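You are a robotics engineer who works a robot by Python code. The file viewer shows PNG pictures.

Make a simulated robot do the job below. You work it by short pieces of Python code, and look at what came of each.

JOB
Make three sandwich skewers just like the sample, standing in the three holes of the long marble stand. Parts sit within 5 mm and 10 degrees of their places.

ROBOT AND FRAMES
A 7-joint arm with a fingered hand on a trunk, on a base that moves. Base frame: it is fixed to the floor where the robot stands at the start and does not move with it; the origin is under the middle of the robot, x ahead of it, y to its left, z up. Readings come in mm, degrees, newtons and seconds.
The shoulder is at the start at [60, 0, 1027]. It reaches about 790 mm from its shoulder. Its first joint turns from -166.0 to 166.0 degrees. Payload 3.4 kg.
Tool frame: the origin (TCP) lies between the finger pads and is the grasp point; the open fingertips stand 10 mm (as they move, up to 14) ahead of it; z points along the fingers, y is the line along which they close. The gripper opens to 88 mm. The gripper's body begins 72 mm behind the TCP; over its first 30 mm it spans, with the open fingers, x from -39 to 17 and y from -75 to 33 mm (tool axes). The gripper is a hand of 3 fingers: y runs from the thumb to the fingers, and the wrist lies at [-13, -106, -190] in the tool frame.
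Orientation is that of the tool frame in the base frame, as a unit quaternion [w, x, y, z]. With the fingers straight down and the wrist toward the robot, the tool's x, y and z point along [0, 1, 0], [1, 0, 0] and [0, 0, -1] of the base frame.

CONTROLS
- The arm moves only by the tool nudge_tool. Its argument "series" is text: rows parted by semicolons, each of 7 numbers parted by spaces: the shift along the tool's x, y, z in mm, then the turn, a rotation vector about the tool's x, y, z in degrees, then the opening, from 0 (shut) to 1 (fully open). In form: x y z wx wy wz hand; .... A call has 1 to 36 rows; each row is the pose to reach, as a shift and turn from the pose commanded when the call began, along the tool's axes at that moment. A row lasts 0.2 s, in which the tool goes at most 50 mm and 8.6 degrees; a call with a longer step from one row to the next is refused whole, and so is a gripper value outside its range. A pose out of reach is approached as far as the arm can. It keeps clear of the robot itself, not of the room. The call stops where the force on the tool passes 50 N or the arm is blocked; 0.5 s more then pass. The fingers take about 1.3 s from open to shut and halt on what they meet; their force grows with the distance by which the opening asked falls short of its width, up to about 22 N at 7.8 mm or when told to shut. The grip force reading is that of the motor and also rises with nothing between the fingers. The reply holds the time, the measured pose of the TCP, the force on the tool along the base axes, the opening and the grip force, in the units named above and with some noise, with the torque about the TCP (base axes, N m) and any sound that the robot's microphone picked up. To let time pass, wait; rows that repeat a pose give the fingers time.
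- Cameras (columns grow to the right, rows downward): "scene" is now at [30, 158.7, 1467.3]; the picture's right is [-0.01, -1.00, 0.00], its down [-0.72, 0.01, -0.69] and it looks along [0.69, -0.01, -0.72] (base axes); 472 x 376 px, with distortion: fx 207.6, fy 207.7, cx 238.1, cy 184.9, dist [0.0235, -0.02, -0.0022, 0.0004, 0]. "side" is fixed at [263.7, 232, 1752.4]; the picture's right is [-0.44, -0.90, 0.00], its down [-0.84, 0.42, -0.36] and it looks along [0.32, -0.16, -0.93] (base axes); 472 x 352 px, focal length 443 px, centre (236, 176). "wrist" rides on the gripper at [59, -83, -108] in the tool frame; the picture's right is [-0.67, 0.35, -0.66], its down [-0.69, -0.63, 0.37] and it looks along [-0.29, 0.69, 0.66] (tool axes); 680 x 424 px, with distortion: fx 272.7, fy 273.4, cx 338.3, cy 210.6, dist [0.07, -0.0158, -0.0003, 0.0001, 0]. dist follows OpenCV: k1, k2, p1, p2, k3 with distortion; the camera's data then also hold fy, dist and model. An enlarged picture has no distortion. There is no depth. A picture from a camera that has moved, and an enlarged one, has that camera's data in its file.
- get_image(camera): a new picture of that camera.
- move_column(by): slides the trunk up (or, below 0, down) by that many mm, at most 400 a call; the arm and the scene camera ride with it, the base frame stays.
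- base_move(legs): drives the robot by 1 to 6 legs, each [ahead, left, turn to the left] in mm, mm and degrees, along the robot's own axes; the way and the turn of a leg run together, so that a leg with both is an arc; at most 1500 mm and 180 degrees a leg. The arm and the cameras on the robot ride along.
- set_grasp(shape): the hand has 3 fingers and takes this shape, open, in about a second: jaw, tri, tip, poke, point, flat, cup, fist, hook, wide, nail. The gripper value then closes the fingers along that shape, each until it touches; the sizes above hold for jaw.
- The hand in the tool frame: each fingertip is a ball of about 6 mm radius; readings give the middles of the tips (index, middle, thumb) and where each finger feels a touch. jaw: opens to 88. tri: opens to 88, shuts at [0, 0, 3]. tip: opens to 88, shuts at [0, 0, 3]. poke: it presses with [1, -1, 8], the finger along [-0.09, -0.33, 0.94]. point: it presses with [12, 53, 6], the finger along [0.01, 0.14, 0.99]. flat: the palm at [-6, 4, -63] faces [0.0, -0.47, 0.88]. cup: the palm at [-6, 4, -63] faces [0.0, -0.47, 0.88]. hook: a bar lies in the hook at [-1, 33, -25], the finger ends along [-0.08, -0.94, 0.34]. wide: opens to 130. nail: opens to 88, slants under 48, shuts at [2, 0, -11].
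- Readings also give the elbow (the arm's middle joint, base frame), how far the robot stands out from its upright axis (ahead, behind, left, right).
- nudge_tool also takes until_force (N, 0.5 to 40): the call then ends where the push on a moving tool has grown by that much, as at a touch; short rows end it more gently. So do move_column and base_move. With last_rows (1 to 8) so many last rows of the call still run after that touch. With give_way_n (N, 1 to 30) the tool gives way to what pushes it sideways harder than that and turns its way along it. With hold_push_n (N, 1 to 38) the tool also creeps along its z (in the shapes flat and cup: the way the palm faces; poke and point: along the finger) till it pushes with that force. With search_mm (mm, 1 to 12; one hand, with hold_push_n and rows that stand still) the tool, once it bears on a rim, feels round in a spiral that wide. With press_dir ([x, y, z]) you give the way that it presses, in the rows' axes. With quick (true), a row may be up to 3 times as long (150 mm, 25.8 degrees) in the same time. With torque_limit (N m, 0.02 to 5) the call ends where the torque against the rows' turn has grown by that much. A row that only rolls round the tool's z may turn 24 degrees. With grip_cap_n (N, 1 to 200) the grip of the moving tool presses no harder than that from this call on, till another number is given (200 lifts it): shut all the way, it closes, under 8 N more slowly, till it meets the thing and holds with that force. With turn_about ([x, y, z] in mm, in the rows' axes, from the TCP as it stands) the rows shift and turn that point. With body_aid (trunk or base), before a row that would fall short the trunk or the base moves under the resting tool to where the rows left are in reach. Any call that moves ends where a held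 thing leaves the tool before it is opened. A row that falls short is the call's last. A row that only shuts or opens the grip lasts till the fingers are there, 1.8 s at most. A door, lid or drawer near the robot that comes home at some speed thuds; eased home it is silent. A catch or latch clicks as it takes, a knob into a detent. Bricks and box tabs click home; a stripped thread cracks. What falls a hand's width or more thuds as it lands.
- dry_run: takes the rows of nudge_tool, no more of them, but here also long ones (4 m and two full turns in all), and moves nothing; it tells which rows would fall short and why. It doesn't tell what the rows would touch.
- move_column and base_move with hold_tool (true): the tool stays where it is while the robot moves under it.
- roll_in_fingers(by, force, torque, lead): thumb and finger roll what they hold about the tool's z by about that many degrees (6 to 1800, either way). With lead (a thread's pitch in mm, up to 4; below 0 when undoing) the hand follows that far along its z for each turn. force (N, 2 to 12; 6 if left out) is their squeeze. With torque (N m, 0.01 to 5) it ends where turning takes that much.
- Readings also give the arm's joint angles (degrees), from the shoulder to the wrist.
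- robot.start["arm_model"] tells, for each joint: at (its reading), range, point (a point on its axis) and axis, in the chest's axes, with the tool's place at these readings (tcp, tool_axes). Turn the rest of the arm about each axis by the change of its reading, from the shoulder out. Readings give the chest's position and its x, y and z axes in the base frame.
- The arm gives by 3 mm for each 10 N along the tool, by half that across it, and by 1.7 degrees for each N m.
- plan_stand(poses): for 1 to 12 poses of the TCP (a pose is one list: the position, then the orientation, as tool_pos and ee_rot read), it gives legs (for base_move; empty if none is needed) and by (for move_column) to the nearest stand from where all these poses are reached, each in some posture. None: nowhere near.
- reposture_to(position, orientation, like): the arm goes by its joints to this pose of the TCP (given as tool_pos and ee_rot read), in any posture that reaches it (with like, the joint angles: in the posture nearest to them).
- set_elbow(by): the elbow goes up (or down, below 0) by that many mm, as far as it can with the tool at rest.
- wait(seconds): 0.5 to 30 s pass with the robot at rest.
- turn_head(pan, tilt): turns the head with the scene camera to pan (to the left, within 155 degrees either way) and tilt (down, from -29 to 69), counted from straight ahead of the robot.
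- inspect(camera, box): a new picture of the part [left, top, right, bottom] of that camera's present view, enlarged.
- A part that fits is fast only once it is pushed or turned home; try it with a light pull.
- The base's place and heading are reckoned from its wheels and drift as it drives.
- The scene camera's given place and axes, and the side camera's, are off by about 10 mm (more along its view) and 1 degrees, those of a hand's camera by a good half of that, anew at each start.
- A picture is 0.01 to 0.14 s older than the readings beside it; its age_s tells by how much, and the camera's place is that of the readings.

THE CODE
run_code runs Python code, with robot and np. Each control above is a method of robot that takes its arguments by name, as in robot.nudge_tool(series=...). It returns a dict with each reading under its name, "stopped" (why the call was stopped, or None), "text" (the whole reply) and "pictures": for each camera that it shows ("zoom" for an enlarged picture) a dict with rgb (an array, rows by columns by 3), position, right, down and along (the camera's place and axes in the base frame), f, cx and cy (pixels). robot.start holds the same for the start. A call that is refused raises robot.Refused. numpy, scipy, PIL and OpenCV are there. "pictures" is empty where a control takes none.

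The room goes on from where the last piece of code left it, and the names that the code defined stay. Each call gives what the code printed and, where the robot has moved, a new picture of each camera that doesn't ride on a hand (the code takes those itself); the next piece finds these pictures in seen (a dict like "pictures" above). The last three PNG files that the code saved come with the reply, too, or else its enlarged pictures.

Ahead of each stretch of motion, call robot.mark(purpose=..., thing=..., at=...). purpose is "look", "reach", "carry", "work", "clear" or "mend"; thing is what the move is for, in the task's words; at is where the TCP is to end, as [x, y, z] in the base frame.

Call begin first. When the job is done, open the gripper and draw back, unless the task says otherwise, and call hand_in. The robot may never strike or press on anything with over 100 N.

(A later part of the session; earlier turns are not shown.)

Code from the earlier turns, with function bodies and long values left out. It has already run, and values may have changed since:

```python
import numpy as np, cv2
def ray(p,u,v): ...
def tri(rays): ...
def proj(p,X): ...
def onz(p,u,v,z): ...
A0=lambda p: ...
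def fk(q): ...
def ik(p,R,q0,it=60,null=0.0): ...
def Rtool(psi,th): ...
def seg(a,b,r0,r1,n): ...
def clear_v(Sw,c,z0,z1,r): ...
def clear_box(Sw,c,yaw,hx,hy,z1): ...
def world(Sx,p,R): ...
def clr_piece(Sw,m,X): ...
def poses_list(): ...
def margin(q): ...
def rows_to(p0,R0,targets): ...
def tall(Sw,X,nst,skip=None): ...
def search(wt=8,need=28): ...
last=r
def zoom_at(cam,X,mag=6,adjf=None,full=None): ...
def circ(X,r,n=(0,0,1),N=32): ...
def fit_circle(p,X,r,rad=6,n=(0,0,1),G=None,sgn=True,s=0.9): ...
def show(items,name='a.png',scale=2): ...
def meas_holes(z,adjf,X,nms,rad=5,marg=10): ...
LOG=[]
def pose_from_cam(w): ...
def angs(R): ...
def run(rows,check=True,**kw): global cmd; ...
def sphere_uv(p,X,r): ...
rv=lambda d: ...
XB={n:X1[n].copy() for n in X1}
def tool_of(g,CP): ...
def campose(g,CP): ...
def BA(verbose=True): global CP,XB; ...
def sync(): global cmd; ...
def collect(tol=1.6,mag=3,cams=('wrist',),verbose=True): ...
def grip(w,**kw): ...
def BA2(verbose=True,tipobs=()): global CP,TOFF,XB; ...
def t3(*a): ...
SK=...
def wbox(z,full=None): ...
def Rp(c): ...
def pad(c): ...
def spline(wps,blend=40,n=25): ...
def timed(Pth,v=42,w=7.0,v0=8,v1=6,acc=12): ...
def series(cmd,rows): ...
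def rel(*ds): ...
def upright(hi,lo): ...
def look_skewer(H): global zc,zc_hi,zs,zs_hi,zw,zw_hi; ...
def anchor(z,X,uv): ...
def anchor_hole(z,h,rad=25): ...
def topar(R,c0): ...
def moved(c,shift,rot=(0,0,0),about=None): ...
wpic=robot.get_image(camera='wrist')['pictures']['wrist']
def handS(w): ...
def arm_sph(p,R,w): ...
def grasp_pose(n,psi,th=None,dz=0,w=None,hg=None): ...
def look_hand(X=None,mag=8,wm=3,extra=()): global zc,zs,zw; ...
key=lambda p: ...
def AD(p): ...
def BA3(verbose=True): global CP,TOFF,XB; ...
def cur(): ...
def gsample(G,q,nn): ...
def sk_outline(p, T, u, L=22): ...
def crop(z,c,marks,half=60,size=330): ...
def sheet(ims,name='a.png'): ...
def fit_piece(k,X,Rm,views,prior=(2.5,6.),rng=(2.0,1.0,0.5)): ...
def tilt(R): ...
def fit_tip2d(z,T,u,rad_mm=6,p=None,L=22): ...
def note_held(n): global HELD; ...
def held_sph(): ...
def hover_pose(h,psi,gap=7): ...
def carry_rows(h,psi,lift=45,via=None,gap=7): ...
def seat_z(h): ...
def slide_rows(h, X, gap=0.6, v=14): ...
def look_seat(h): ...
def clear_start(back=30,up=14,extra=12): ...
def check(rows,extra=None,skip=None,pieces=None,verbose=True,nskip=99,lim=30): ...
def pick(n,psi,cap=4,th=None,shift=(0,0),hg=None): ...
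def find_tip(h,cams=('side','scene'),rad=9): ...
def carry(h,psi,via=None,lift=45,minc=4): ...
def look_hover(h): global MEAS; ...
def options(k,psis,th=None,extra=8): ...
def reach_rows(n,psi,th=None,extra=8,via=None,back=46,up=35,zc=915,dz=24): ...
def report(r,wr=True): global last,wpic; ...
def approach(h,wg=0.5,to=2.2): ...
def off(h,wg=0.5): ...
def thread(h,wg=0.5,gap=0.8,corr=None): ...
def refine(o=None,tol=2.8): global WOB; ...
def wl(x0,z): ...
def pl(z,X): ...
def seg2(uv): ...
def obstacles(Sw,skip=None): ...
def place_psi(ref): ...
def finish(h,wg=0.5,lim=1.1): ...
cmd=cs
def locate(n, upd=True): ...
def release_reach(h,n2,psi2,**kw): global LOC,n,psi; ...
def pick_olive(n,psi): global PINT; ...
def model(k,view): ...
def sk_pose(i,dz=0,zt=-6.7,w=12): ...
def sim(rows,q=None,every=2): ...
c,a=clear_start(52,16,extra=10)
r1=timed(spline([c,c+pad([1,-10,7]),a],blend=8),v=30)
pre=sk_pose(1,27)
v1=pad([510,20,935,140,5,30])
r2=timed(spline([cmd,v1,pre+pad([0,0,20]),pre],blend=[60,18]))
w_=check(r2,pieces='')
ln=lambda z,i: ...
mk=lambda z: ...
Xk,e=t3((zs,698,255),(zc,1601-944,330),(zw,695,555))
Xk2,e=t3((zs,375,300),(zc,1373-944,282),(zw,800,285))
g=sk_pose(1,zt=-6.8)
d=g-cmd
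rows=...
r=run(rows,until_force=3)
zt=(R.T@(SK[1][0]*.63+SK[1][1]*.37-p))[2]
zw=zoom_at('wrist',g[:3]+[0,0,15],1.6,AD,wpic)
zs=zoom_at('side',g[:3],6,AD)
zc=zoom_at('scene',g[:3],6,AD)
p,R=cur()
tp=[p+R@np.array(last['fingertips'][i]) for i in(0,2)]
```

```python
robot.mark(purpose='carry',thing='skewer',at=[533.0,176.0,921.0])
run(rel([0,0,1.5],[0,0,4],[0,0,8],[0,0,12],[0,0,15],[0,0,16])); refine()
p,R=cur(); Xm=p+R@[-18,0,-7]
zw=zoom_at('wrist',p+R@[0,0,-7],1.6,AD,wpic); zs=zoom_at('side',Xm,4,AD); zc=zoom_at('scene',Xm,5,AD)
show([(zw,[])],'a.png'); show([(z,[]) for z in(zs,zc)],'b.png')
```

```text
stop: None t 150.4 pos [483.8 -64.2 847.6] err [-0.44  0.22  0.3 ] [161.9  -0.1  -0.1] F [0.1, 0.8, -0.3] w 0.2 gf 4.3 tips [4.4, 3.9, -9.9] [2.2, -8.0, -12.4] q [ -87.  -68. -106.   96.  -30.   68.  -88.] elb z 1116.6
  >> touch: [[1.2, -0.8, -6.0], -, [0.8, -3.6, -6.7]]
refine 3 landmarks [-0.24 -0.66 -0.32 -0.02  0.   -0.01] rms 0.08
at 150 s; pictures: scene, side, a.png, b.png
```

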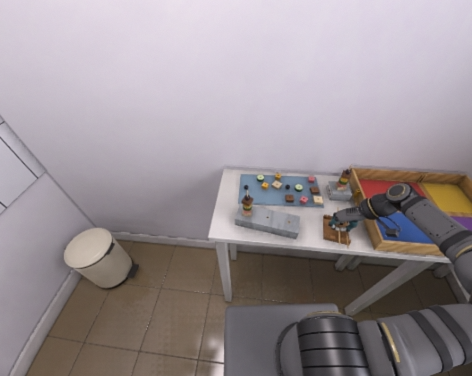

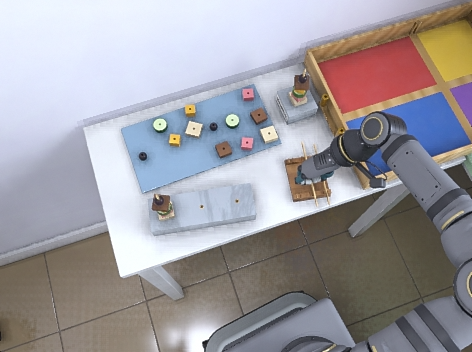

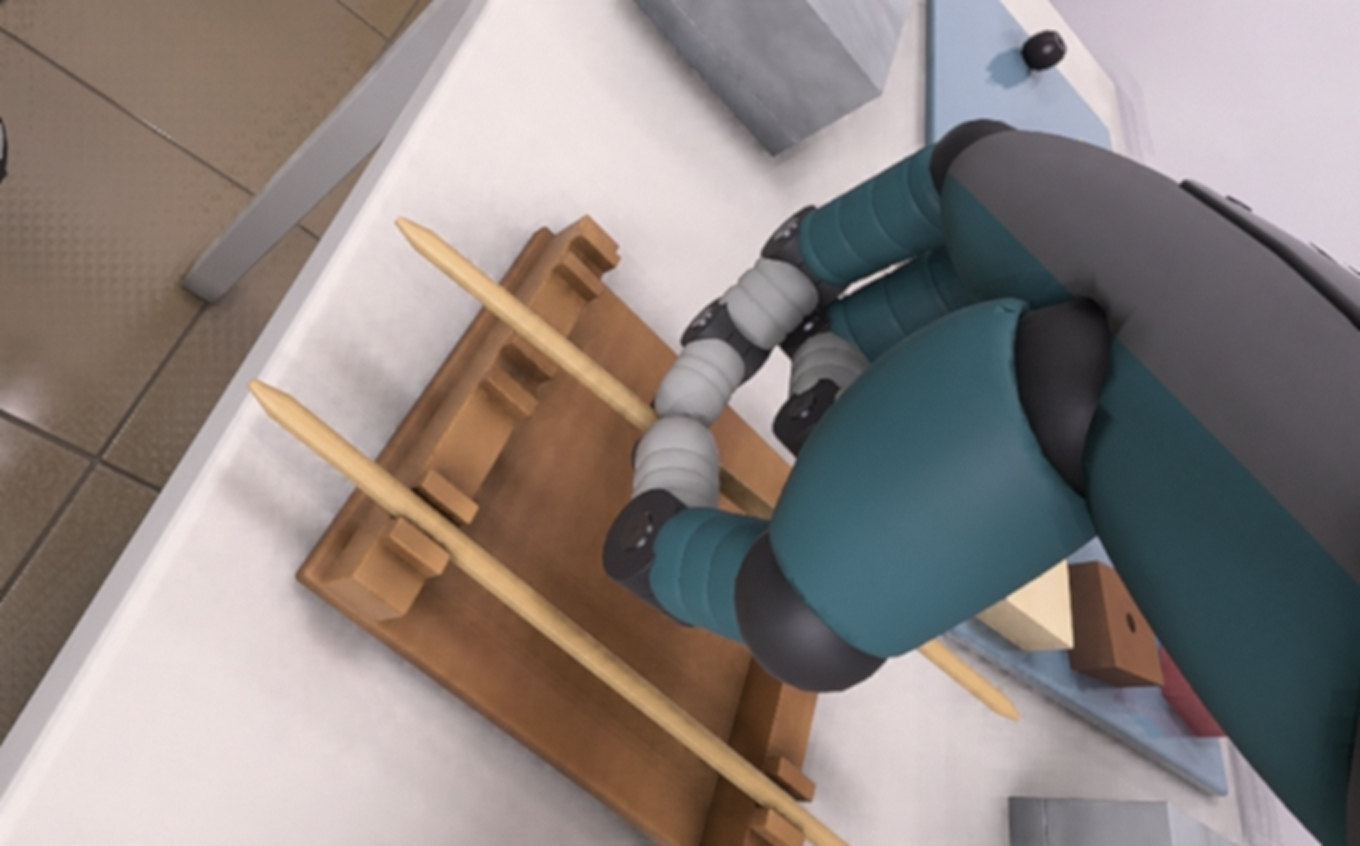

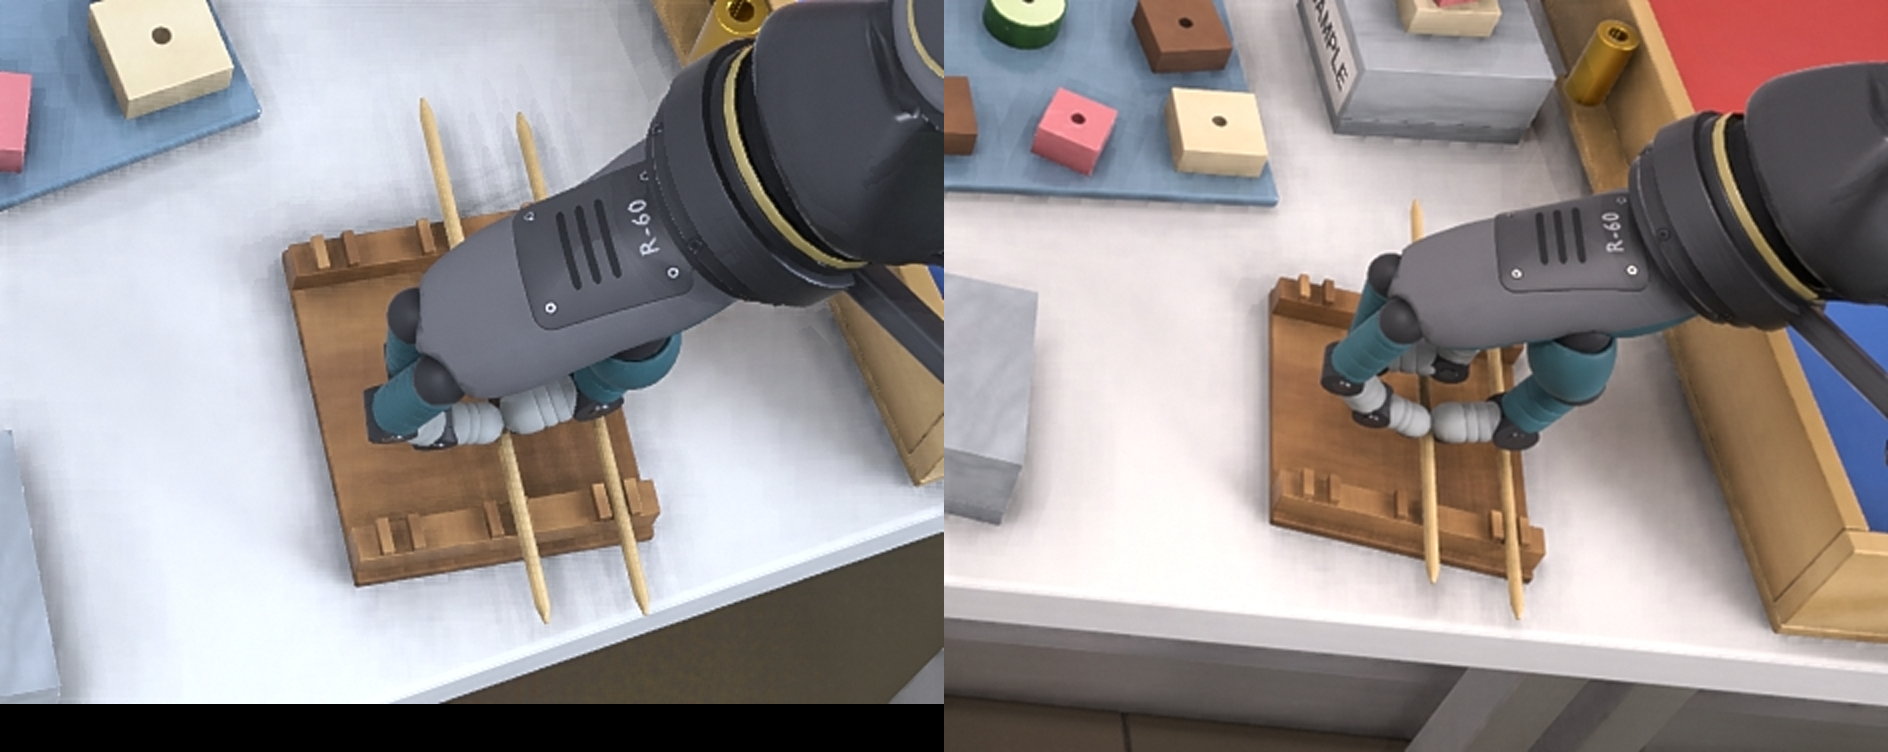

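```python
p,R=cur()
Xh,e1=t3((zs,546,623),(zc,1434-944,583),(zw,397,220)); Xl,e2=t3((zs,423.5,98),(zc,1415.5-944,200),(zw,1018,718))
HI=R.T@(Xh-p); LO=R.T@(Xl-p); print(HI,e1,LO,e2,np.linalg.norm(HI-LO)); th,rho=upright(HI,LO); print(th,rho)
SKW=np.array(seg(HI,LO,2.5,2.5,16))
for k,(a,b) in {'s2f':((520.5,113),None),'s2n':((646,615),None)}.items(): XB[k]=onz(AD(zs),a[0]/2,a[1]/2,838.1); print(k,XB[k])
SK[2]=(XB['s2n'].copy(),XB['s2f'].copy())
sync()
for ps in (85,95,105):
    e=pad([0,0,0,ps,th,0,rho]); e[:3]=XB['H1']+[0,0,12]-Rp(e)@LO; c=cmd.copy()
    rows=timed(spline([c,pad([c[0],c[1],880,c[3],0,0,0]),pad([500,55,978,ps+21,40,0,rho/2]),e+pad([0,0,6]),e],blend=[22,60,5]),v=36,w=6.5,v0=6,acc=9)
    print(ps,e); check(rows,SKW,pieces='',lim=45); check(np.vstack([rows,[e-pad([0,0,43])]])[-1:],pieces='',lim=45)
    print(robot.dry_run(series=series(cmd,np.vstack([rows,[e-pad([0,0,43])]])))['text'][:200])
```

```text
[58.42 -5.14 -1.5 ] [0.23 0.18 0.09] [-90.9    0.64 -15.07] [0.24 0.23 0.04] 150.04874546419205
95.18742983417366 2.217541636979439
s2f [ 562.79 -123.41  838.1 ]
s2n [419.2  -79.13 838.1 ]
85 [536.57 176.   964.15  85.    95.19   0.     2.22]
n 25 clear {'hand:rack': (12, 0), 'held:stand': (10, 24), 'held:rack': (8, 0)} | q_end [ -84.  -84. -109.  129.   48.   25.  -53.    1.] margin 0.0 max e 4.5
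n 1 clear {'hand:stand': (6, 0), 'hand:rack': (14, 0), 'arm:rack': (31, 0)} | q_end [ -85.  -84. -115.  126.   41.   26.  -54.   30.] margin 0.0 max e 30.4
every row is in reach
fingertips at the last pose, as now bent (base frame): [[540.0, 165.0, 924.0], [530.0, 130.0, 910.0], [527.0, 165.0, 923.0]]
95 [535.39 176.5  964.15  95.    95.19   0.     2.22]
n 24 clear {'hand:rack': (12, 0), 'held:stand': (10, 23), 'held:rack': (7, 0)} | q_end [ -89.  -84. -109.  121.   31.   35.  -34.    1.] margin 0.0 max e 1.0
n 1 clear {'hand:stand': (7, 0), 'hand:rack': (7, 0), 'arm:rack': (20, 0)} | q_end [ -92.  -84. -116.  117.   33.   38.  -42.   10.] margin 0.0 max e 10.3
every row is in reach
fingertips at the last pose, as now bent (base frame): [[540.0, 167.0, 924.0], [537.0, 130.0, 910.0], [528.0, 164.0, 923.0]]
105 [534.14 176.79 964.15 105.    95.19   0.     2.22]
n 23 clear {'hand:rack': (12, 0), 'held:stand': (10, 22), 'held:rack': (7, 0)} | q_end [ -96.  -83. -109.  112.   25.   47.  -27.    0.] margin 1.0 max e 0.0
n 1 clear {'hand:stand': (7, 0), 'hand:rack': (7, 0), 'arm:rack': (17, 0)} | q_end [ -99.  -84. -116.  108.   27.   49.  -34.    4.] margin 0.0 max e 4.1
every row is in reach
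fingertips at the last pose, as now bent (base frame): [[541.0, 168.0, 924.0], [544.0, 132.0, 910.0], [529.0, 163.0, 923.0]]
at 150 s; pictures: scene, side
```

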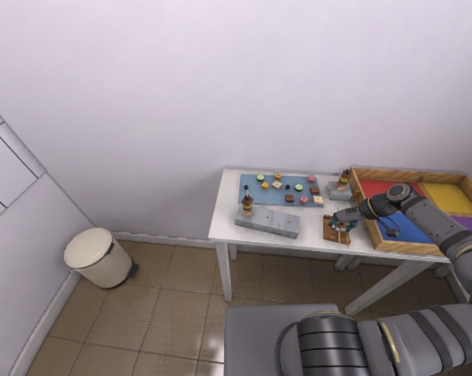

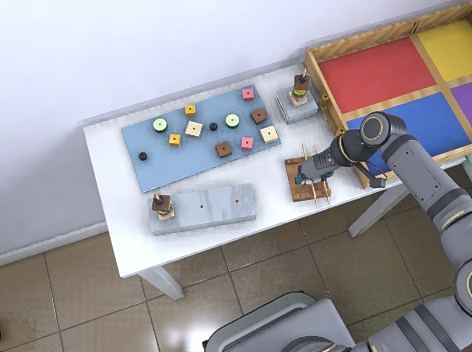

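```python
for ps in (75,85,95,105,115):
  for th_ in (92,95.2):
    e=pad([0,0,0,ps,th_,0,rho]); e[:3]=XB['H1']+[0,0,-30]-Rp(e)@LO; Hs=handS(4); Sw=world(Hs,e[:3],Rp(e)); c=obstacles(Sw)
    wi=e[:3]+Rp(e)@[-13,-106,-190]; i=np.argmin(Sw[:,2]-Sw[:,3])
    print(ps,th_,e[:3].round(1),{k:round(v) for k,v in c.items() if v<60},'wrist',wi.round(),'lowest',(Sw[i,2]-Sw[i,3]).round(),Sw[i].round())
c13=LOG[13][0]; Sw=world(handS(4),c13[:3],Rp(c13)); print('first insertion',{k:round(v) for k,v in obstacles(Sw,'H0').items() if v<60})
```

```text
75 92 [539.  180.2 921.6] {'stand': 15, 'table': 48, 'rack': 44, 'H0': 32} wrist [387.  25. 906.] lowest 860.0 [387.  25. 906.  46.]
75 95.2 [537.6 175.3 922.2] {'stand': 10, 'table': 42, 'rack': 37, 'H0': 37} wrist [386.  21. 896.] lowest 850.0 [386.  21. 896.  46.]
85 92 [537.  181.1 921.6] {'stand': 12, 'table': 41, 'rack': 24, 'H0': 30} wrist [414.   2. 906.] lowest 860.0 [414.   2. 906.  46.]
85 95.2 [536.6 176.  922.2] {'stand': 7, 'table': 31, 'rack': 15, 'H0': 35} wrist [414.  -2. 896.] lowest 850.0 [414.  -2. 896.  46.]
95 92 [534.9 181.6 921.6] {'stand': 13, 'table': 39, 'rack': 18, 'H0': 29} wrist [445. -17. 906.] lowest 860.0 [445. -17. 906.  46.]
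95 95.2 [535.4 176.5 922.2] {'stand': 8, 'table': 29, 'rack': 8, 'H0': 34} wrist [446. -20. 896.] lowest 850.0 [446. -20. 896.  46.]
105 92 [532.8 181.7 921.6] {'stand': 13, 'table': 39, 'rack': 18, 'H0': 28} wrist [479. -29. 906.] lowest 860.0 [479. -29. 906.  46.]
105 95.2 [534.1 176.8 922.2] {'stand': 8, 'table': 29, 'rack': 8, 'H0': 33} wrist [480. -33. 896.] lowest 850.0 [480. -33. 896.  46.]
115 92 [530.7 181.5 921.6] {'stand': 12, 'table': 39, 'rack': 18, 'H0': 28} wrist [514. -35. 906.] lowest 860.0 [514. -35. 906.  46.]
115 95.2 [532.9 176.8 922.2] {'stand': 7, 'table': 29, 'rack': 8, 'H0': 32} wrist [516. -39. 896.] lowest 850.0 [516. -39. 896.  46.]
first insertion {'stand': 12, 'table': 47, 'rack': 47, 'H0': 2}
at 150 s; pictures: none, as the robot has not moved
```

```python
ps=82; e=pad([0,0,0,ps,94.3,0,rho]); e[:3]=XB['H1']+[0,0,10]-Rp(e)@LO; c=cmd.copy()
rows=timed(spline([c,pad([c[0],c[1],880,c[3],0,0,0]),pad([503,60,978,ps+24,42,0,rho/2]),e+pad([0,0,6]),e],blend=[22,60,5]),v=36,w=6.5,v0=6,acc=9)
w_=check(rows,SKW,pieces='',lim=45)
print(robot.dry_run(series=series(cmd,np.vstack([rows,[e-pad([0,0,41])]])))['text'][:200])
run(rows); refine(); look_skewer(XB['H1'])
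```

```text
n 25 clear {'hand:rack': (12, 0), 'held:stand': (8, 24), 'held:rack': (8, 0)} | q_end [ -83.  -84. -109.  132.   55.   22.  -61.    1.] margin 0.0 max e 7.5
every row is in reach
fingertips at the last pose, as now bent (base frame): [[540.0, 166.0, 924.0], [528.0, 132.0, 911.0], [527.0, 166.0, 923.0]]
stop: None t 155.9 pos [536.6 176.1 962.1] err [-0.51 -1.12  0.06] [82.2 94.3 -2.2] F [0.7, -0.2, 0.8] w 0.2 gf 4.2 tips [4.1, 2.8, -10.1] [2.2, -8.0, -12.4] q [ -84.  -84. -110.  131.   56.   23.  -61.] elb z 1045.5
  >> touch: [[1.4, -0.8, -7.5], -, [2.3, -3.3, -6.0]]
refine 6 landmarks [ 0.7   0.15 -0.12 -0.04 -0.    0.1 ] rms 0.51
lo [533.05 169.32 871.  ] hi [ 533.49  171.36 1021.03]
at 156 s; pictures: scene, side, a.png, b.png
```

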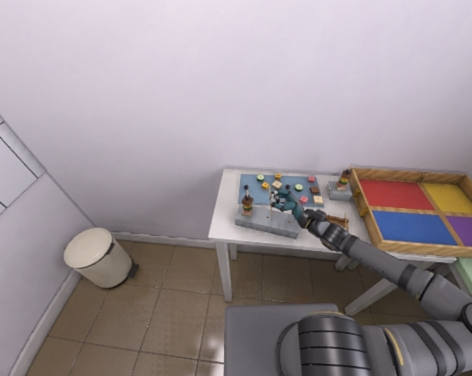

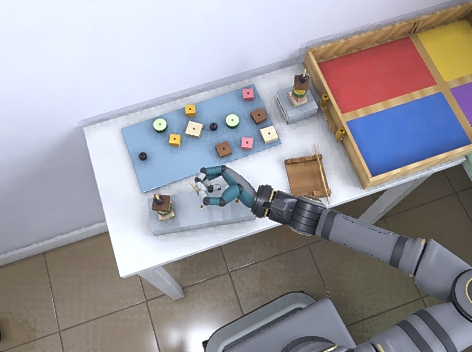

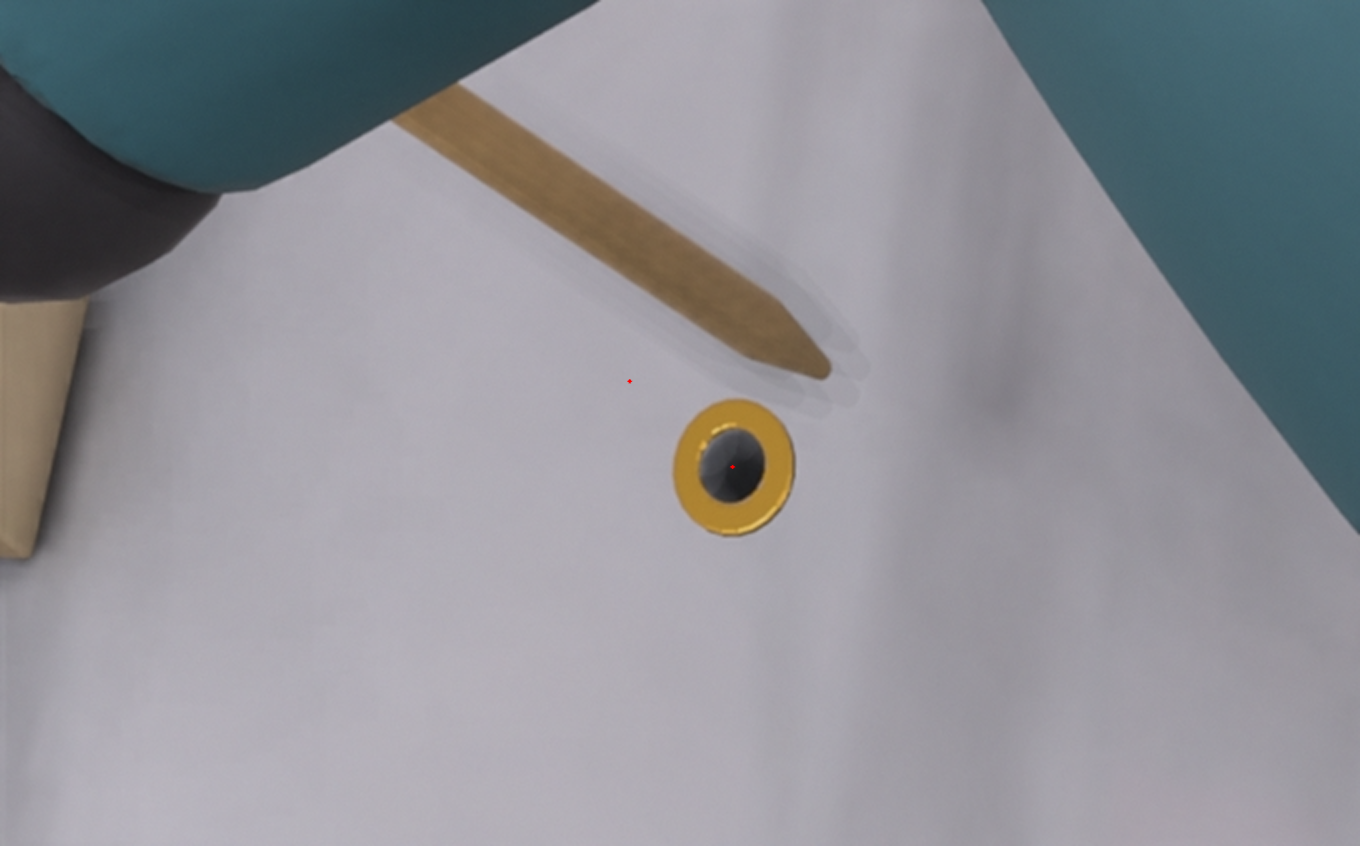

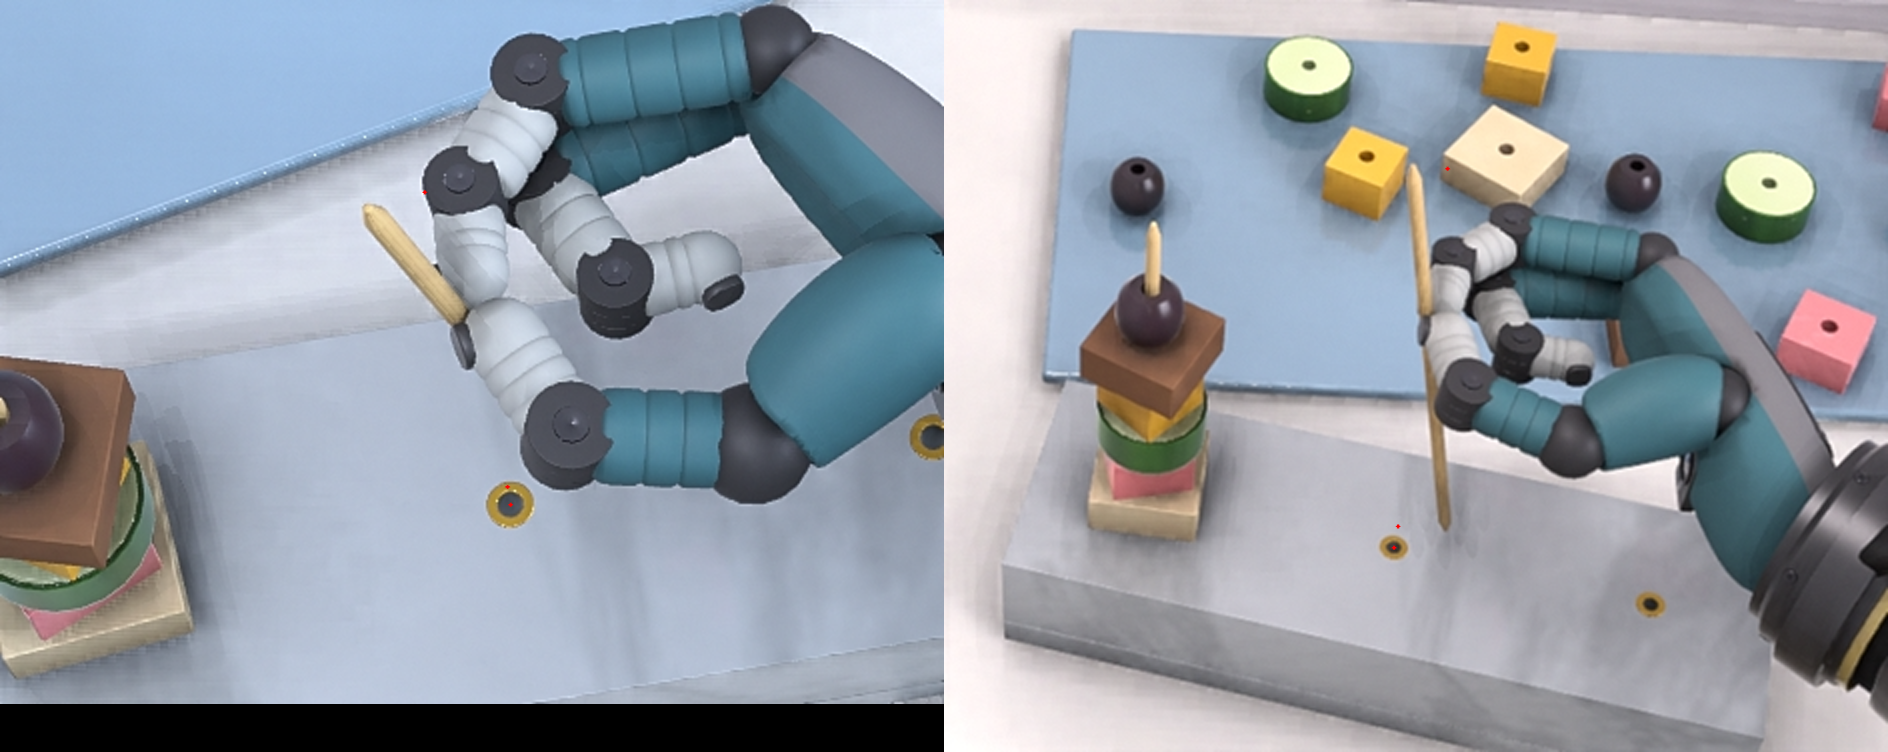

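```python
p,R=cur(); H=XB['H1']
qw=anchor_hole(zw,'H1'); qs=anchor_hole(zs,'H1'); qc=anchor_hole(zc,'H1')
Xl,e1=tri([ray(qw,828/2,375/2),ray(qc,(1446-944)/2,530/2)]); Xh,e2=tri([ray(qs,366/2,207/2),ray(qc,(1412.5-944)/2,165/2)])
print(Xl,e1,Xh,e2,np.linalg.norm(Xh-Xl)); print(R.T@(Xh-p),R.T@(Xl-p),upright(R.T@(Xh-p),R.T@(Xl-p)))
for i,(c_,r,p_,R_) in enumerate(LOG):
    if r['shape']=='nail': print(i,r['time_s'],r['gripper_force'],r['fingertips'][0],r['fingertips'][2],[l for l in r['text'].split('\n') if l.startswith('touch')])
```

```text
wrist anchor shift [-0.04  0.01 -0.02] 4.9
side anchor shift [-0.01 -0.03 -0.  ] 6.0
scene anchor shift [-0.07 -0.17 -0.02] 5.4
[530.14 155.66 872.34] [np.float64(0.19603694347933995), np.float64(0.1960369434794273)] [ 535.32  179.84 1020.69] [np.float64(0.15187471838495215), np.float64(0.15187471838491504)] 150.38830881906588
[57.44 -4.44  7.09] [-88.53  -0.47 -28.85] (np.float64(103.82796862493697), np.float64(1.558259033451045))
4 16.5 0.1 [0.5, 45.9, 2.7] [-0.3, -45.6, 3.1] []
5 22.3 0.0 [1.8, 11.5, -10.2] [1.9, -13.1, -12.1] []
6 24.3 0.1 [1.8, 11.5, -10.2] [1.9, -13.1, -12.1] []
7 25.6 4.5 [2.9, 2.7, -11.7] [2.0, -6.9, -12.4] ['touch: [[2.8, -0.2, -9.5], -, [2.2, -3.7, -9.5]]']
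8 26.9 5.0 [4.6, 3.7, -11.6] [2.0, -5.4, -11.7] ['touch: [[2.7, -0.7, -8.4], -, [1.7, -2.3, -7.4]]']
9 28.9 4.7 [4.6, 3.7, -11.6] [2.0, -5.4, -11.7] ['touch: [[2.3, -1.4, -8.7], -, [1.6, -1.5, -8.3]]']
10 34.6 5.1 [2.5, 1.8, -11.4] [2.1, -7.2, -12.4] ['touch: [[0.6, 0.1, -6.9], -, [1.4, -2.2, -6.4]]']
11 35.7 4.5 [4.9, 1.8, -10.3] [3.4, -6.6, -11.4] ['touch: [-, -, [4.3, -1.4, -5.4]]']
12 36.9 4.5 [4.9, 1.8, -10.3] [3.4, -6.6, -11.4] ['touch: [-, -, [5.9, -2.3, -5.7]]']
13 39.1 4.8 [4.2, 1.2, -10.6] [1.8, -6.5, -11.4] ['touch: [-, -, [5.4, -2.1, -5.7]]']
53 140.1 0.1 [0.3, 47.8, 1.9] [-0.2, -48.9, 1.1] []
54 145.1 2.6 [1.8, 10.5, -11.0] [1.3, -13.9, -11.7] []
55 147.2 0.0 [1.7, 11.9, -10.7] [1.4, -13.0, -12.2] []
56 148.8 4.5 [4.4, 3.9, -9.9] [2.2, -8.0, -12.4] ['touch: [[2.2, -1.9, -5.7], -, [-0.3, -4.0, -5.1]]']
57 150.4 4.3 [4.4, 3.9, -9.9] [2.2, -8.0, -12.4] ['touch: [[1.2, -0.8, -6.0], -, [0.8, -3.6, -6.7]]']
58 155.9 4.2 [4.1, 2.8, -10.1] [2.2, -8.0, -12.4] ['touch: [[1.4, -0.8, -7.5], -, [2.3, -3.3, -6.0]]']
at 156 s; pictures: none, as the robot has not moved
```

```python
HI=R.T@(Xh-p); LO=R.T@(Xl-p); SKW=np.array(seg(HI,LO,2.5,2.5,16)); sync()
d=H+[0,0,2.2]-Xl; rows=rel([*(d*[.2,.2,.1])],[*(d*[.55,.55,.35])],[*(d*[.85,.85,.65])],[*(d*[1,1,.9])],[*d])
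check(rows,SKW,pieces='',lim=40); run(rows); refine(); look_skewer(H)
```

```text
n 5 clear {'hand:stand': (36, 4), 'hand:H0': (36, 4), 'held:stand': (0, 4), 'held:H0': (38, 4)} | q_end [ -87.  -84. -111.  132.   64.   23.  -70.    0.] margin 0.0 max e 0.7
stop: None t 157.3 pos [539.5 191.  952.9] err [-0.57  0.26  0.  ] [82.2 94.3 -2.1] F [-0.2, 0.3, 0.5] w 0.2 gf 3.9 tips [4.1, 2.8, -10.1] [2.2, -8.0, -12.4] q [ -87.  -83. -112.  131.   65.   24.  -71.] elb z 1048.0
  >> touch: [[1.9, -0.5, -6.9], -, [2.2, -4.4, -5.6]]
refine 5 landmarks [ 0.91  0.07  0.29 -0.02  0.    0.07] rms 0.21
lo [533.12 169.8  863.09] hi [ 538.1   194.06 1011.43]
at 157 s; pictures: scene, side, a.png, b.png
```

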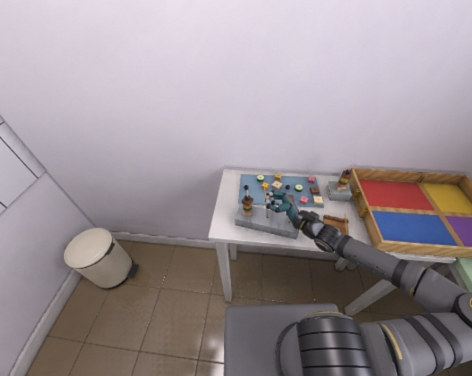

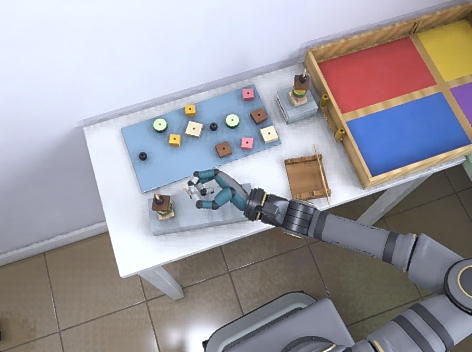

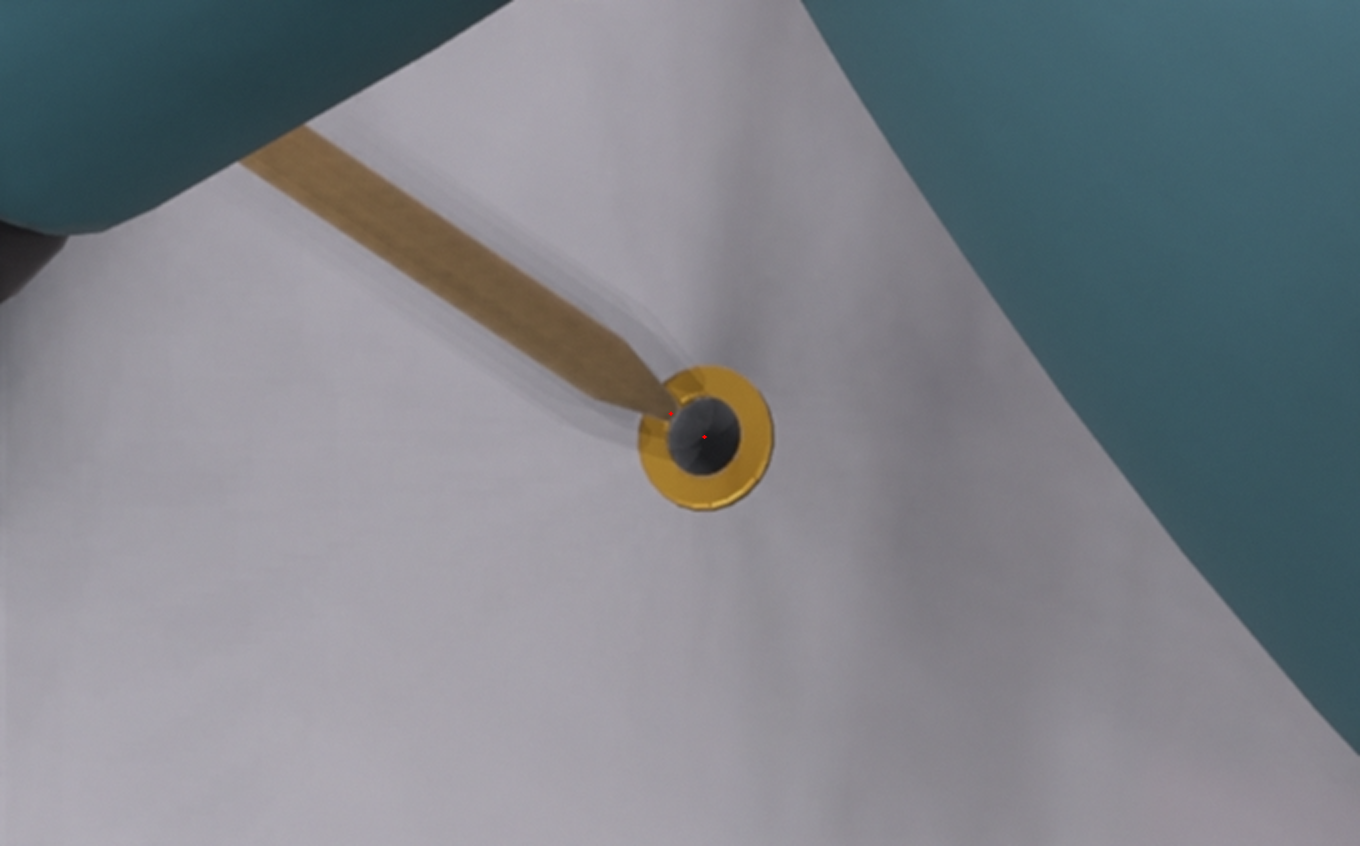

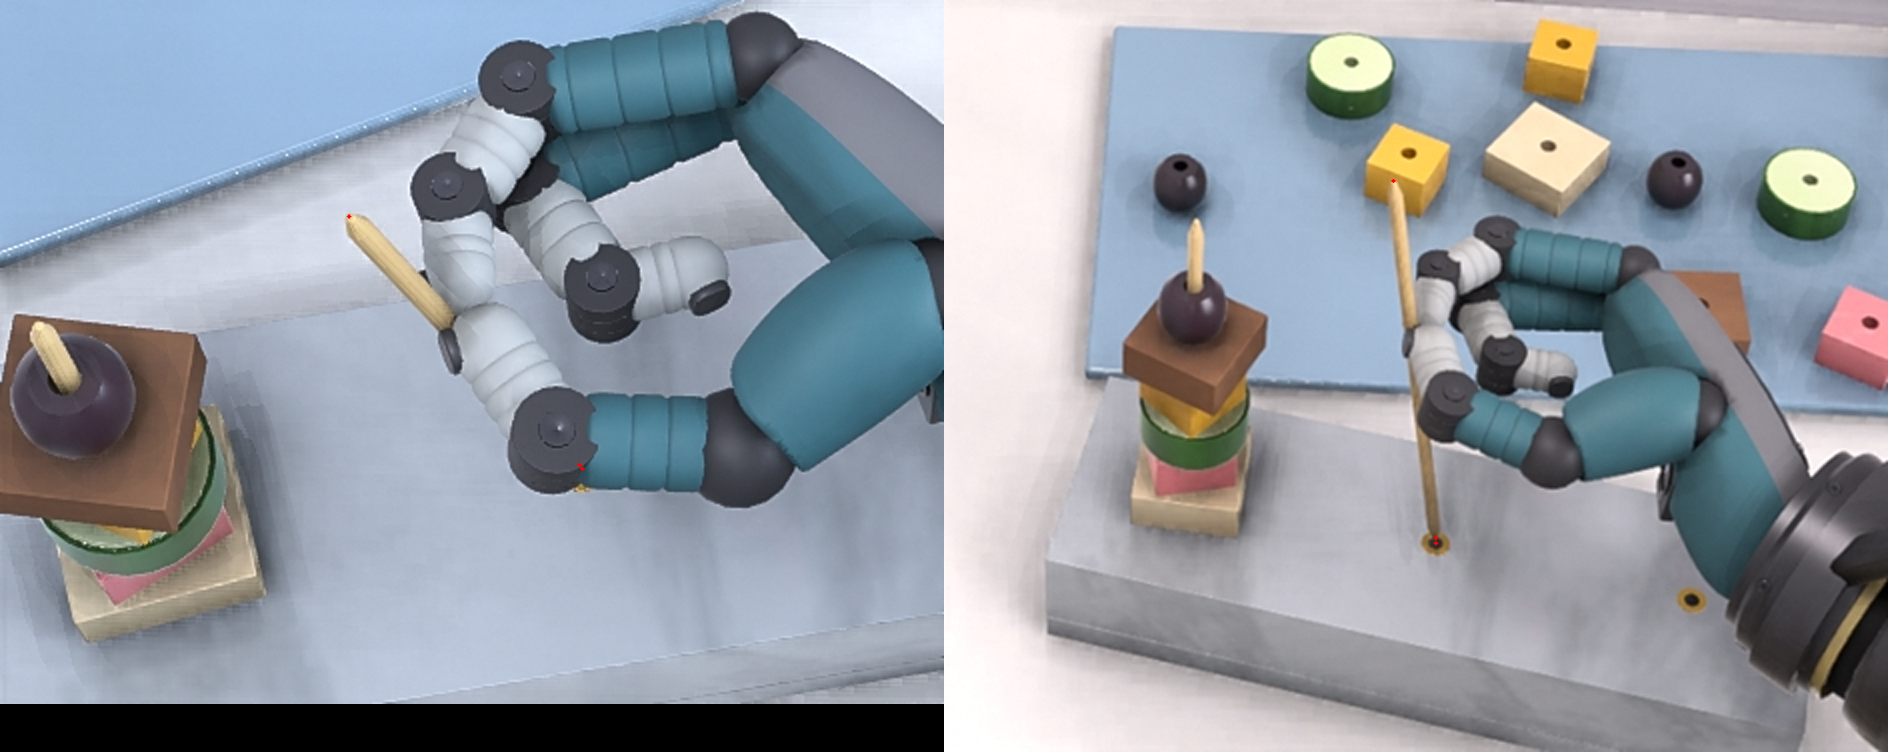

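```python
sync(); p,R=cur(); lo=p+R@LO; hi=p+R@HI; u=(hi-lo)/np.linalg.norm(hi-lo); pin=lo+u*93; o_=H[:2]-pin[:2]; print(lo-H,o_)
rows=rel([0,-.4,-1.5],[-.1,-.9,-4],[-.25,-1.5,-7.5],[*(o_*.25),-10],[*(o_*.52),-11.5],[*(o_*.8),-13],[*(o_*.95),-15],[*(o_*.98),-17])
run(rows,until_force=2); refine(); look_skewer(H)
```

```text
[0.   0.31 2.79] [ -3.08 -15.31]
stop: None t 159.4 pos [537.2 174.9 935.2] err [ 0.28 -1.2  -1.29] [82.2 94.4 -2.2] F [-0.1, 1.0, -0.1] w 0.2 gf 3.7 tips [4.1, 2.8, -10.1] [2.2, -8.0, -12.4] q [ -93.  -71. -121.  129.   75.   38.  -76.] elb z 1096.9
  >> touch: [[1.6, -0.8, -7.3], -, [0.4, -4.6, -5.6]]
refine 6 landmarks [ 0.04 -0.52 -0.07 -0.02  0.02  0.  ] rms 0.15
lo [530.26 154.57 846.28] hi [535.41 178.81 994.62]
at 159 s; pictures: scene, side, a.png, b.png
```

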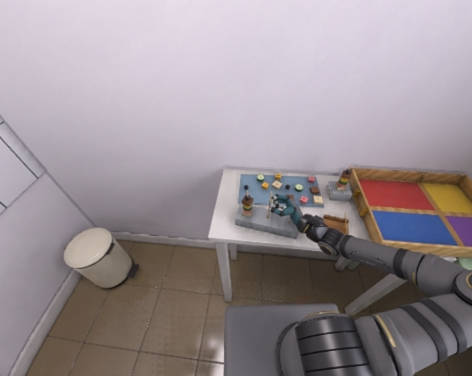

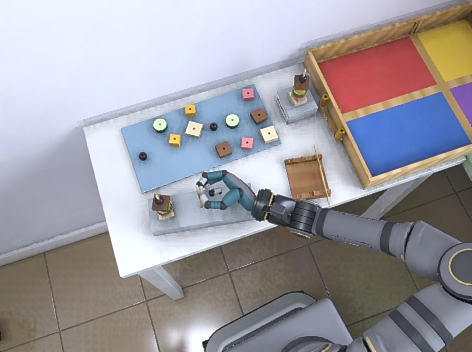

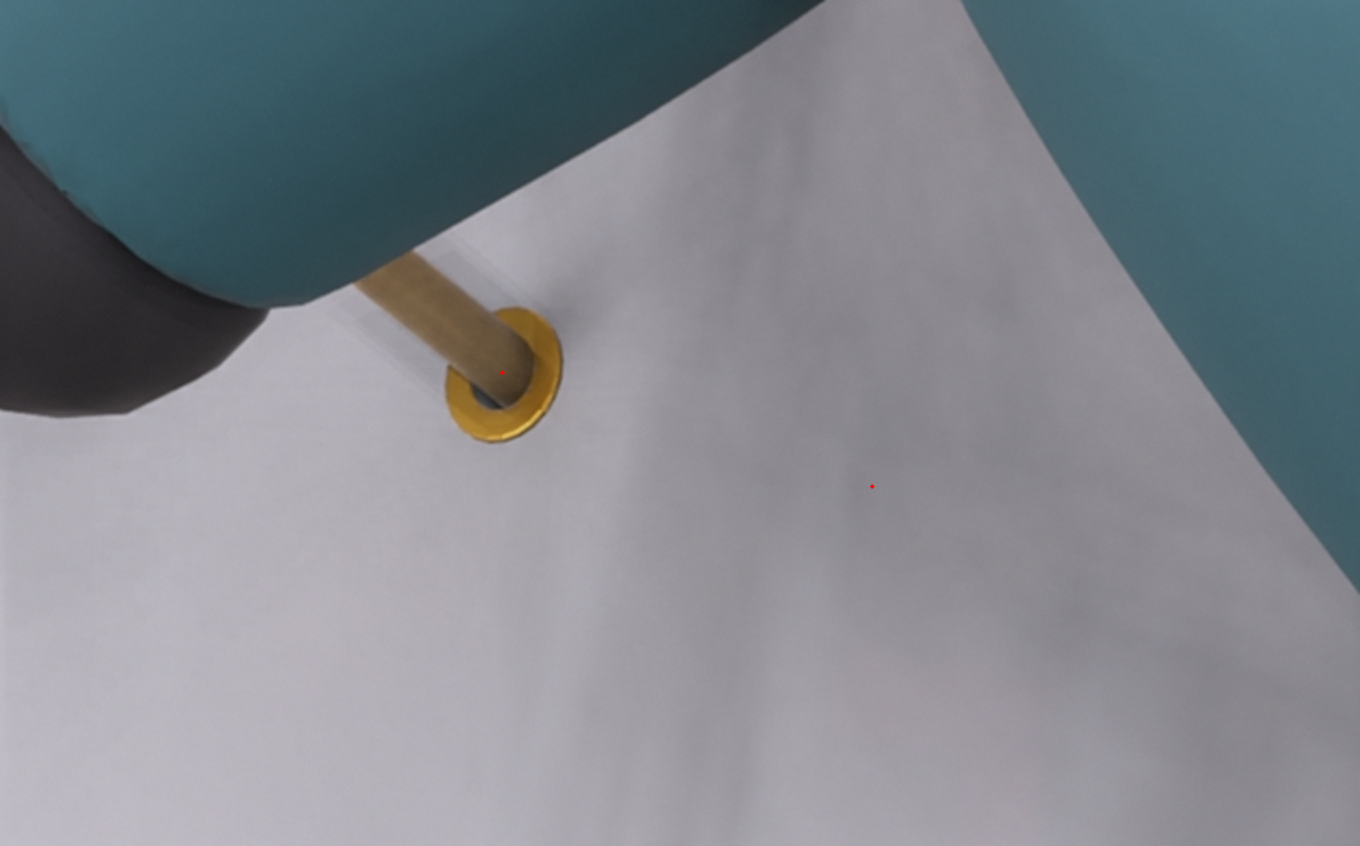

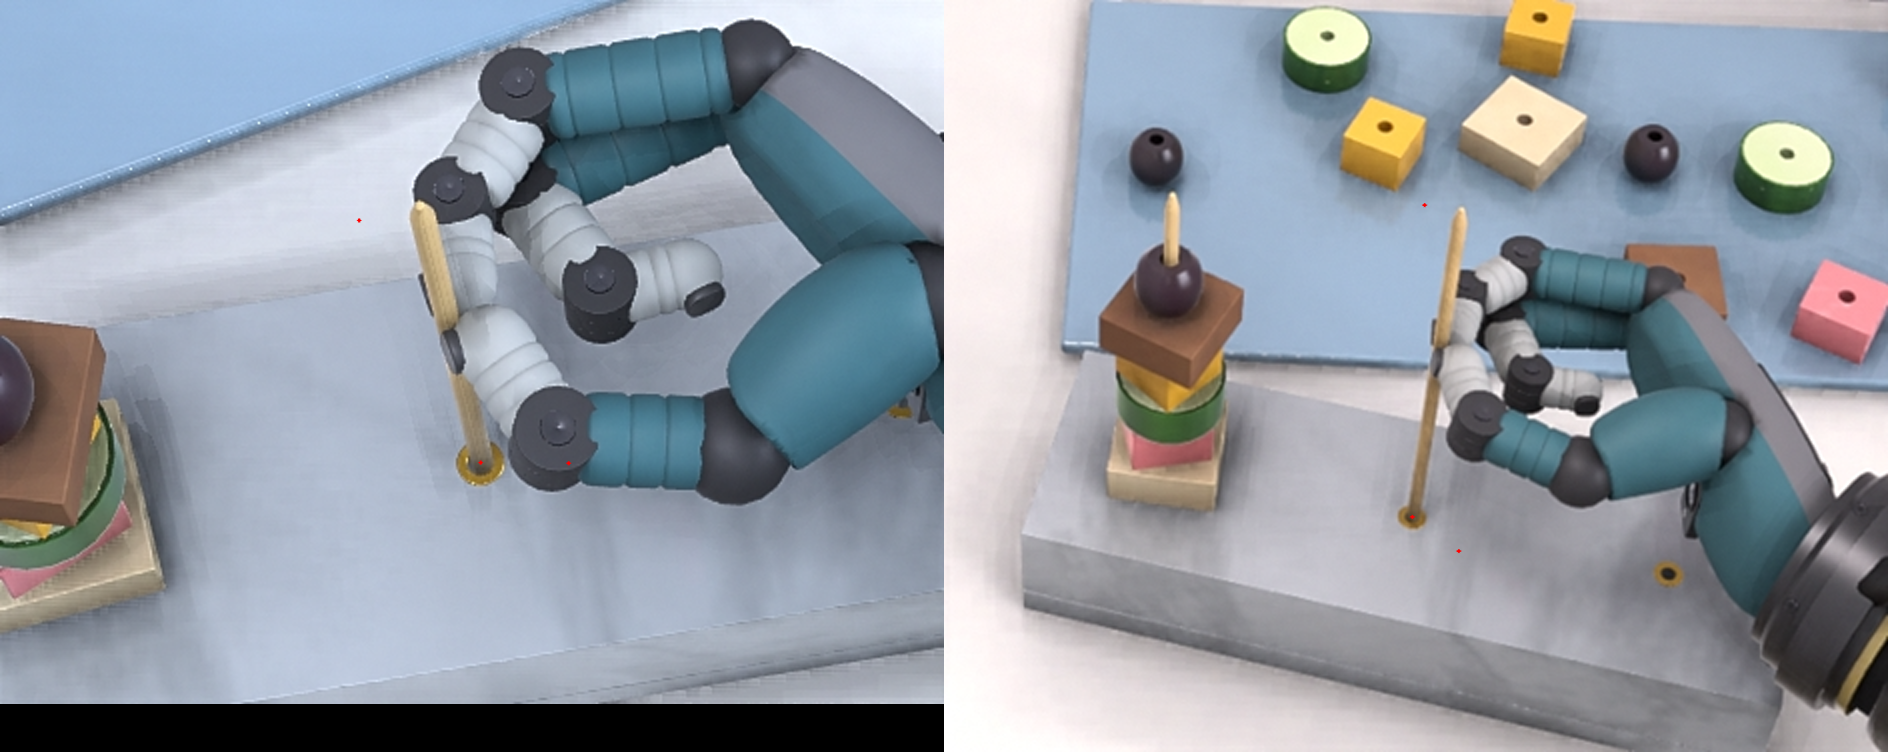

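```python
Xh,e2=t3((zs,420,203),(zc,1461.5-944,208)); print(Xh-H,e2)
sync(); dz=-(Xh[2]-H[2]-120.3)+0.4; dxy=np.clip((H-Xh)[:2]*0.55,-1.2,1.2); print(dz,dxy)
rows=rel([*(dxy*.5),dz*.2],[*dxy,dz*.48],[*dxy,dz*.74],[*dxy,dz*.92],[*dxy,dz]); check(rows,pieces='',lim=40)
run(rows,until_force=2); refine()
zs=zoom_at('side',H+[0,-25,60],6,AD); zc=zoom_at('scene',H+[0,-25,60],6,AD)
show([(z,[proj(AD(z),H+[0,0,120.3])]) for z in(zs,zc)],'b.png')
```

```text
[  0.62   0.03 134.73] [0.08 0.08]
-14.034675641016 [-0.34 -0.01]
n 5 clear {'hand:stand': (9, 4), 'hand:rack': (23, 4), 'arm:rack': (29, 4)} | q_end [ -94.  -73. -123.  128.   74.   38.  -78.    0.] margin 11.0 max e 0.0
stop: None t 161.1 pos [537.8 175.  921.4] err [ 0.95 -0.85 -1.24] [82.2 94.4 -2.2] F [0.2, 0.7, 1.4] w 0.2 gf 4.5 tips [4.1, 2.8, -10.1] [2.2, -8.0, -12.4] q [ -94.  -73. -123.  128.   74.   39.  -78.] elb z 1085.1
  >> touch: [[1.7, -1.1, -7.1], -, [1.2, -4.4, -6.4]]
refine 5 landmarks [ 1.65 -0.31 -0.74 -0.01  0.01  0.03] rms 0.26
at 161 s; pictures: scene, side, b.png
```

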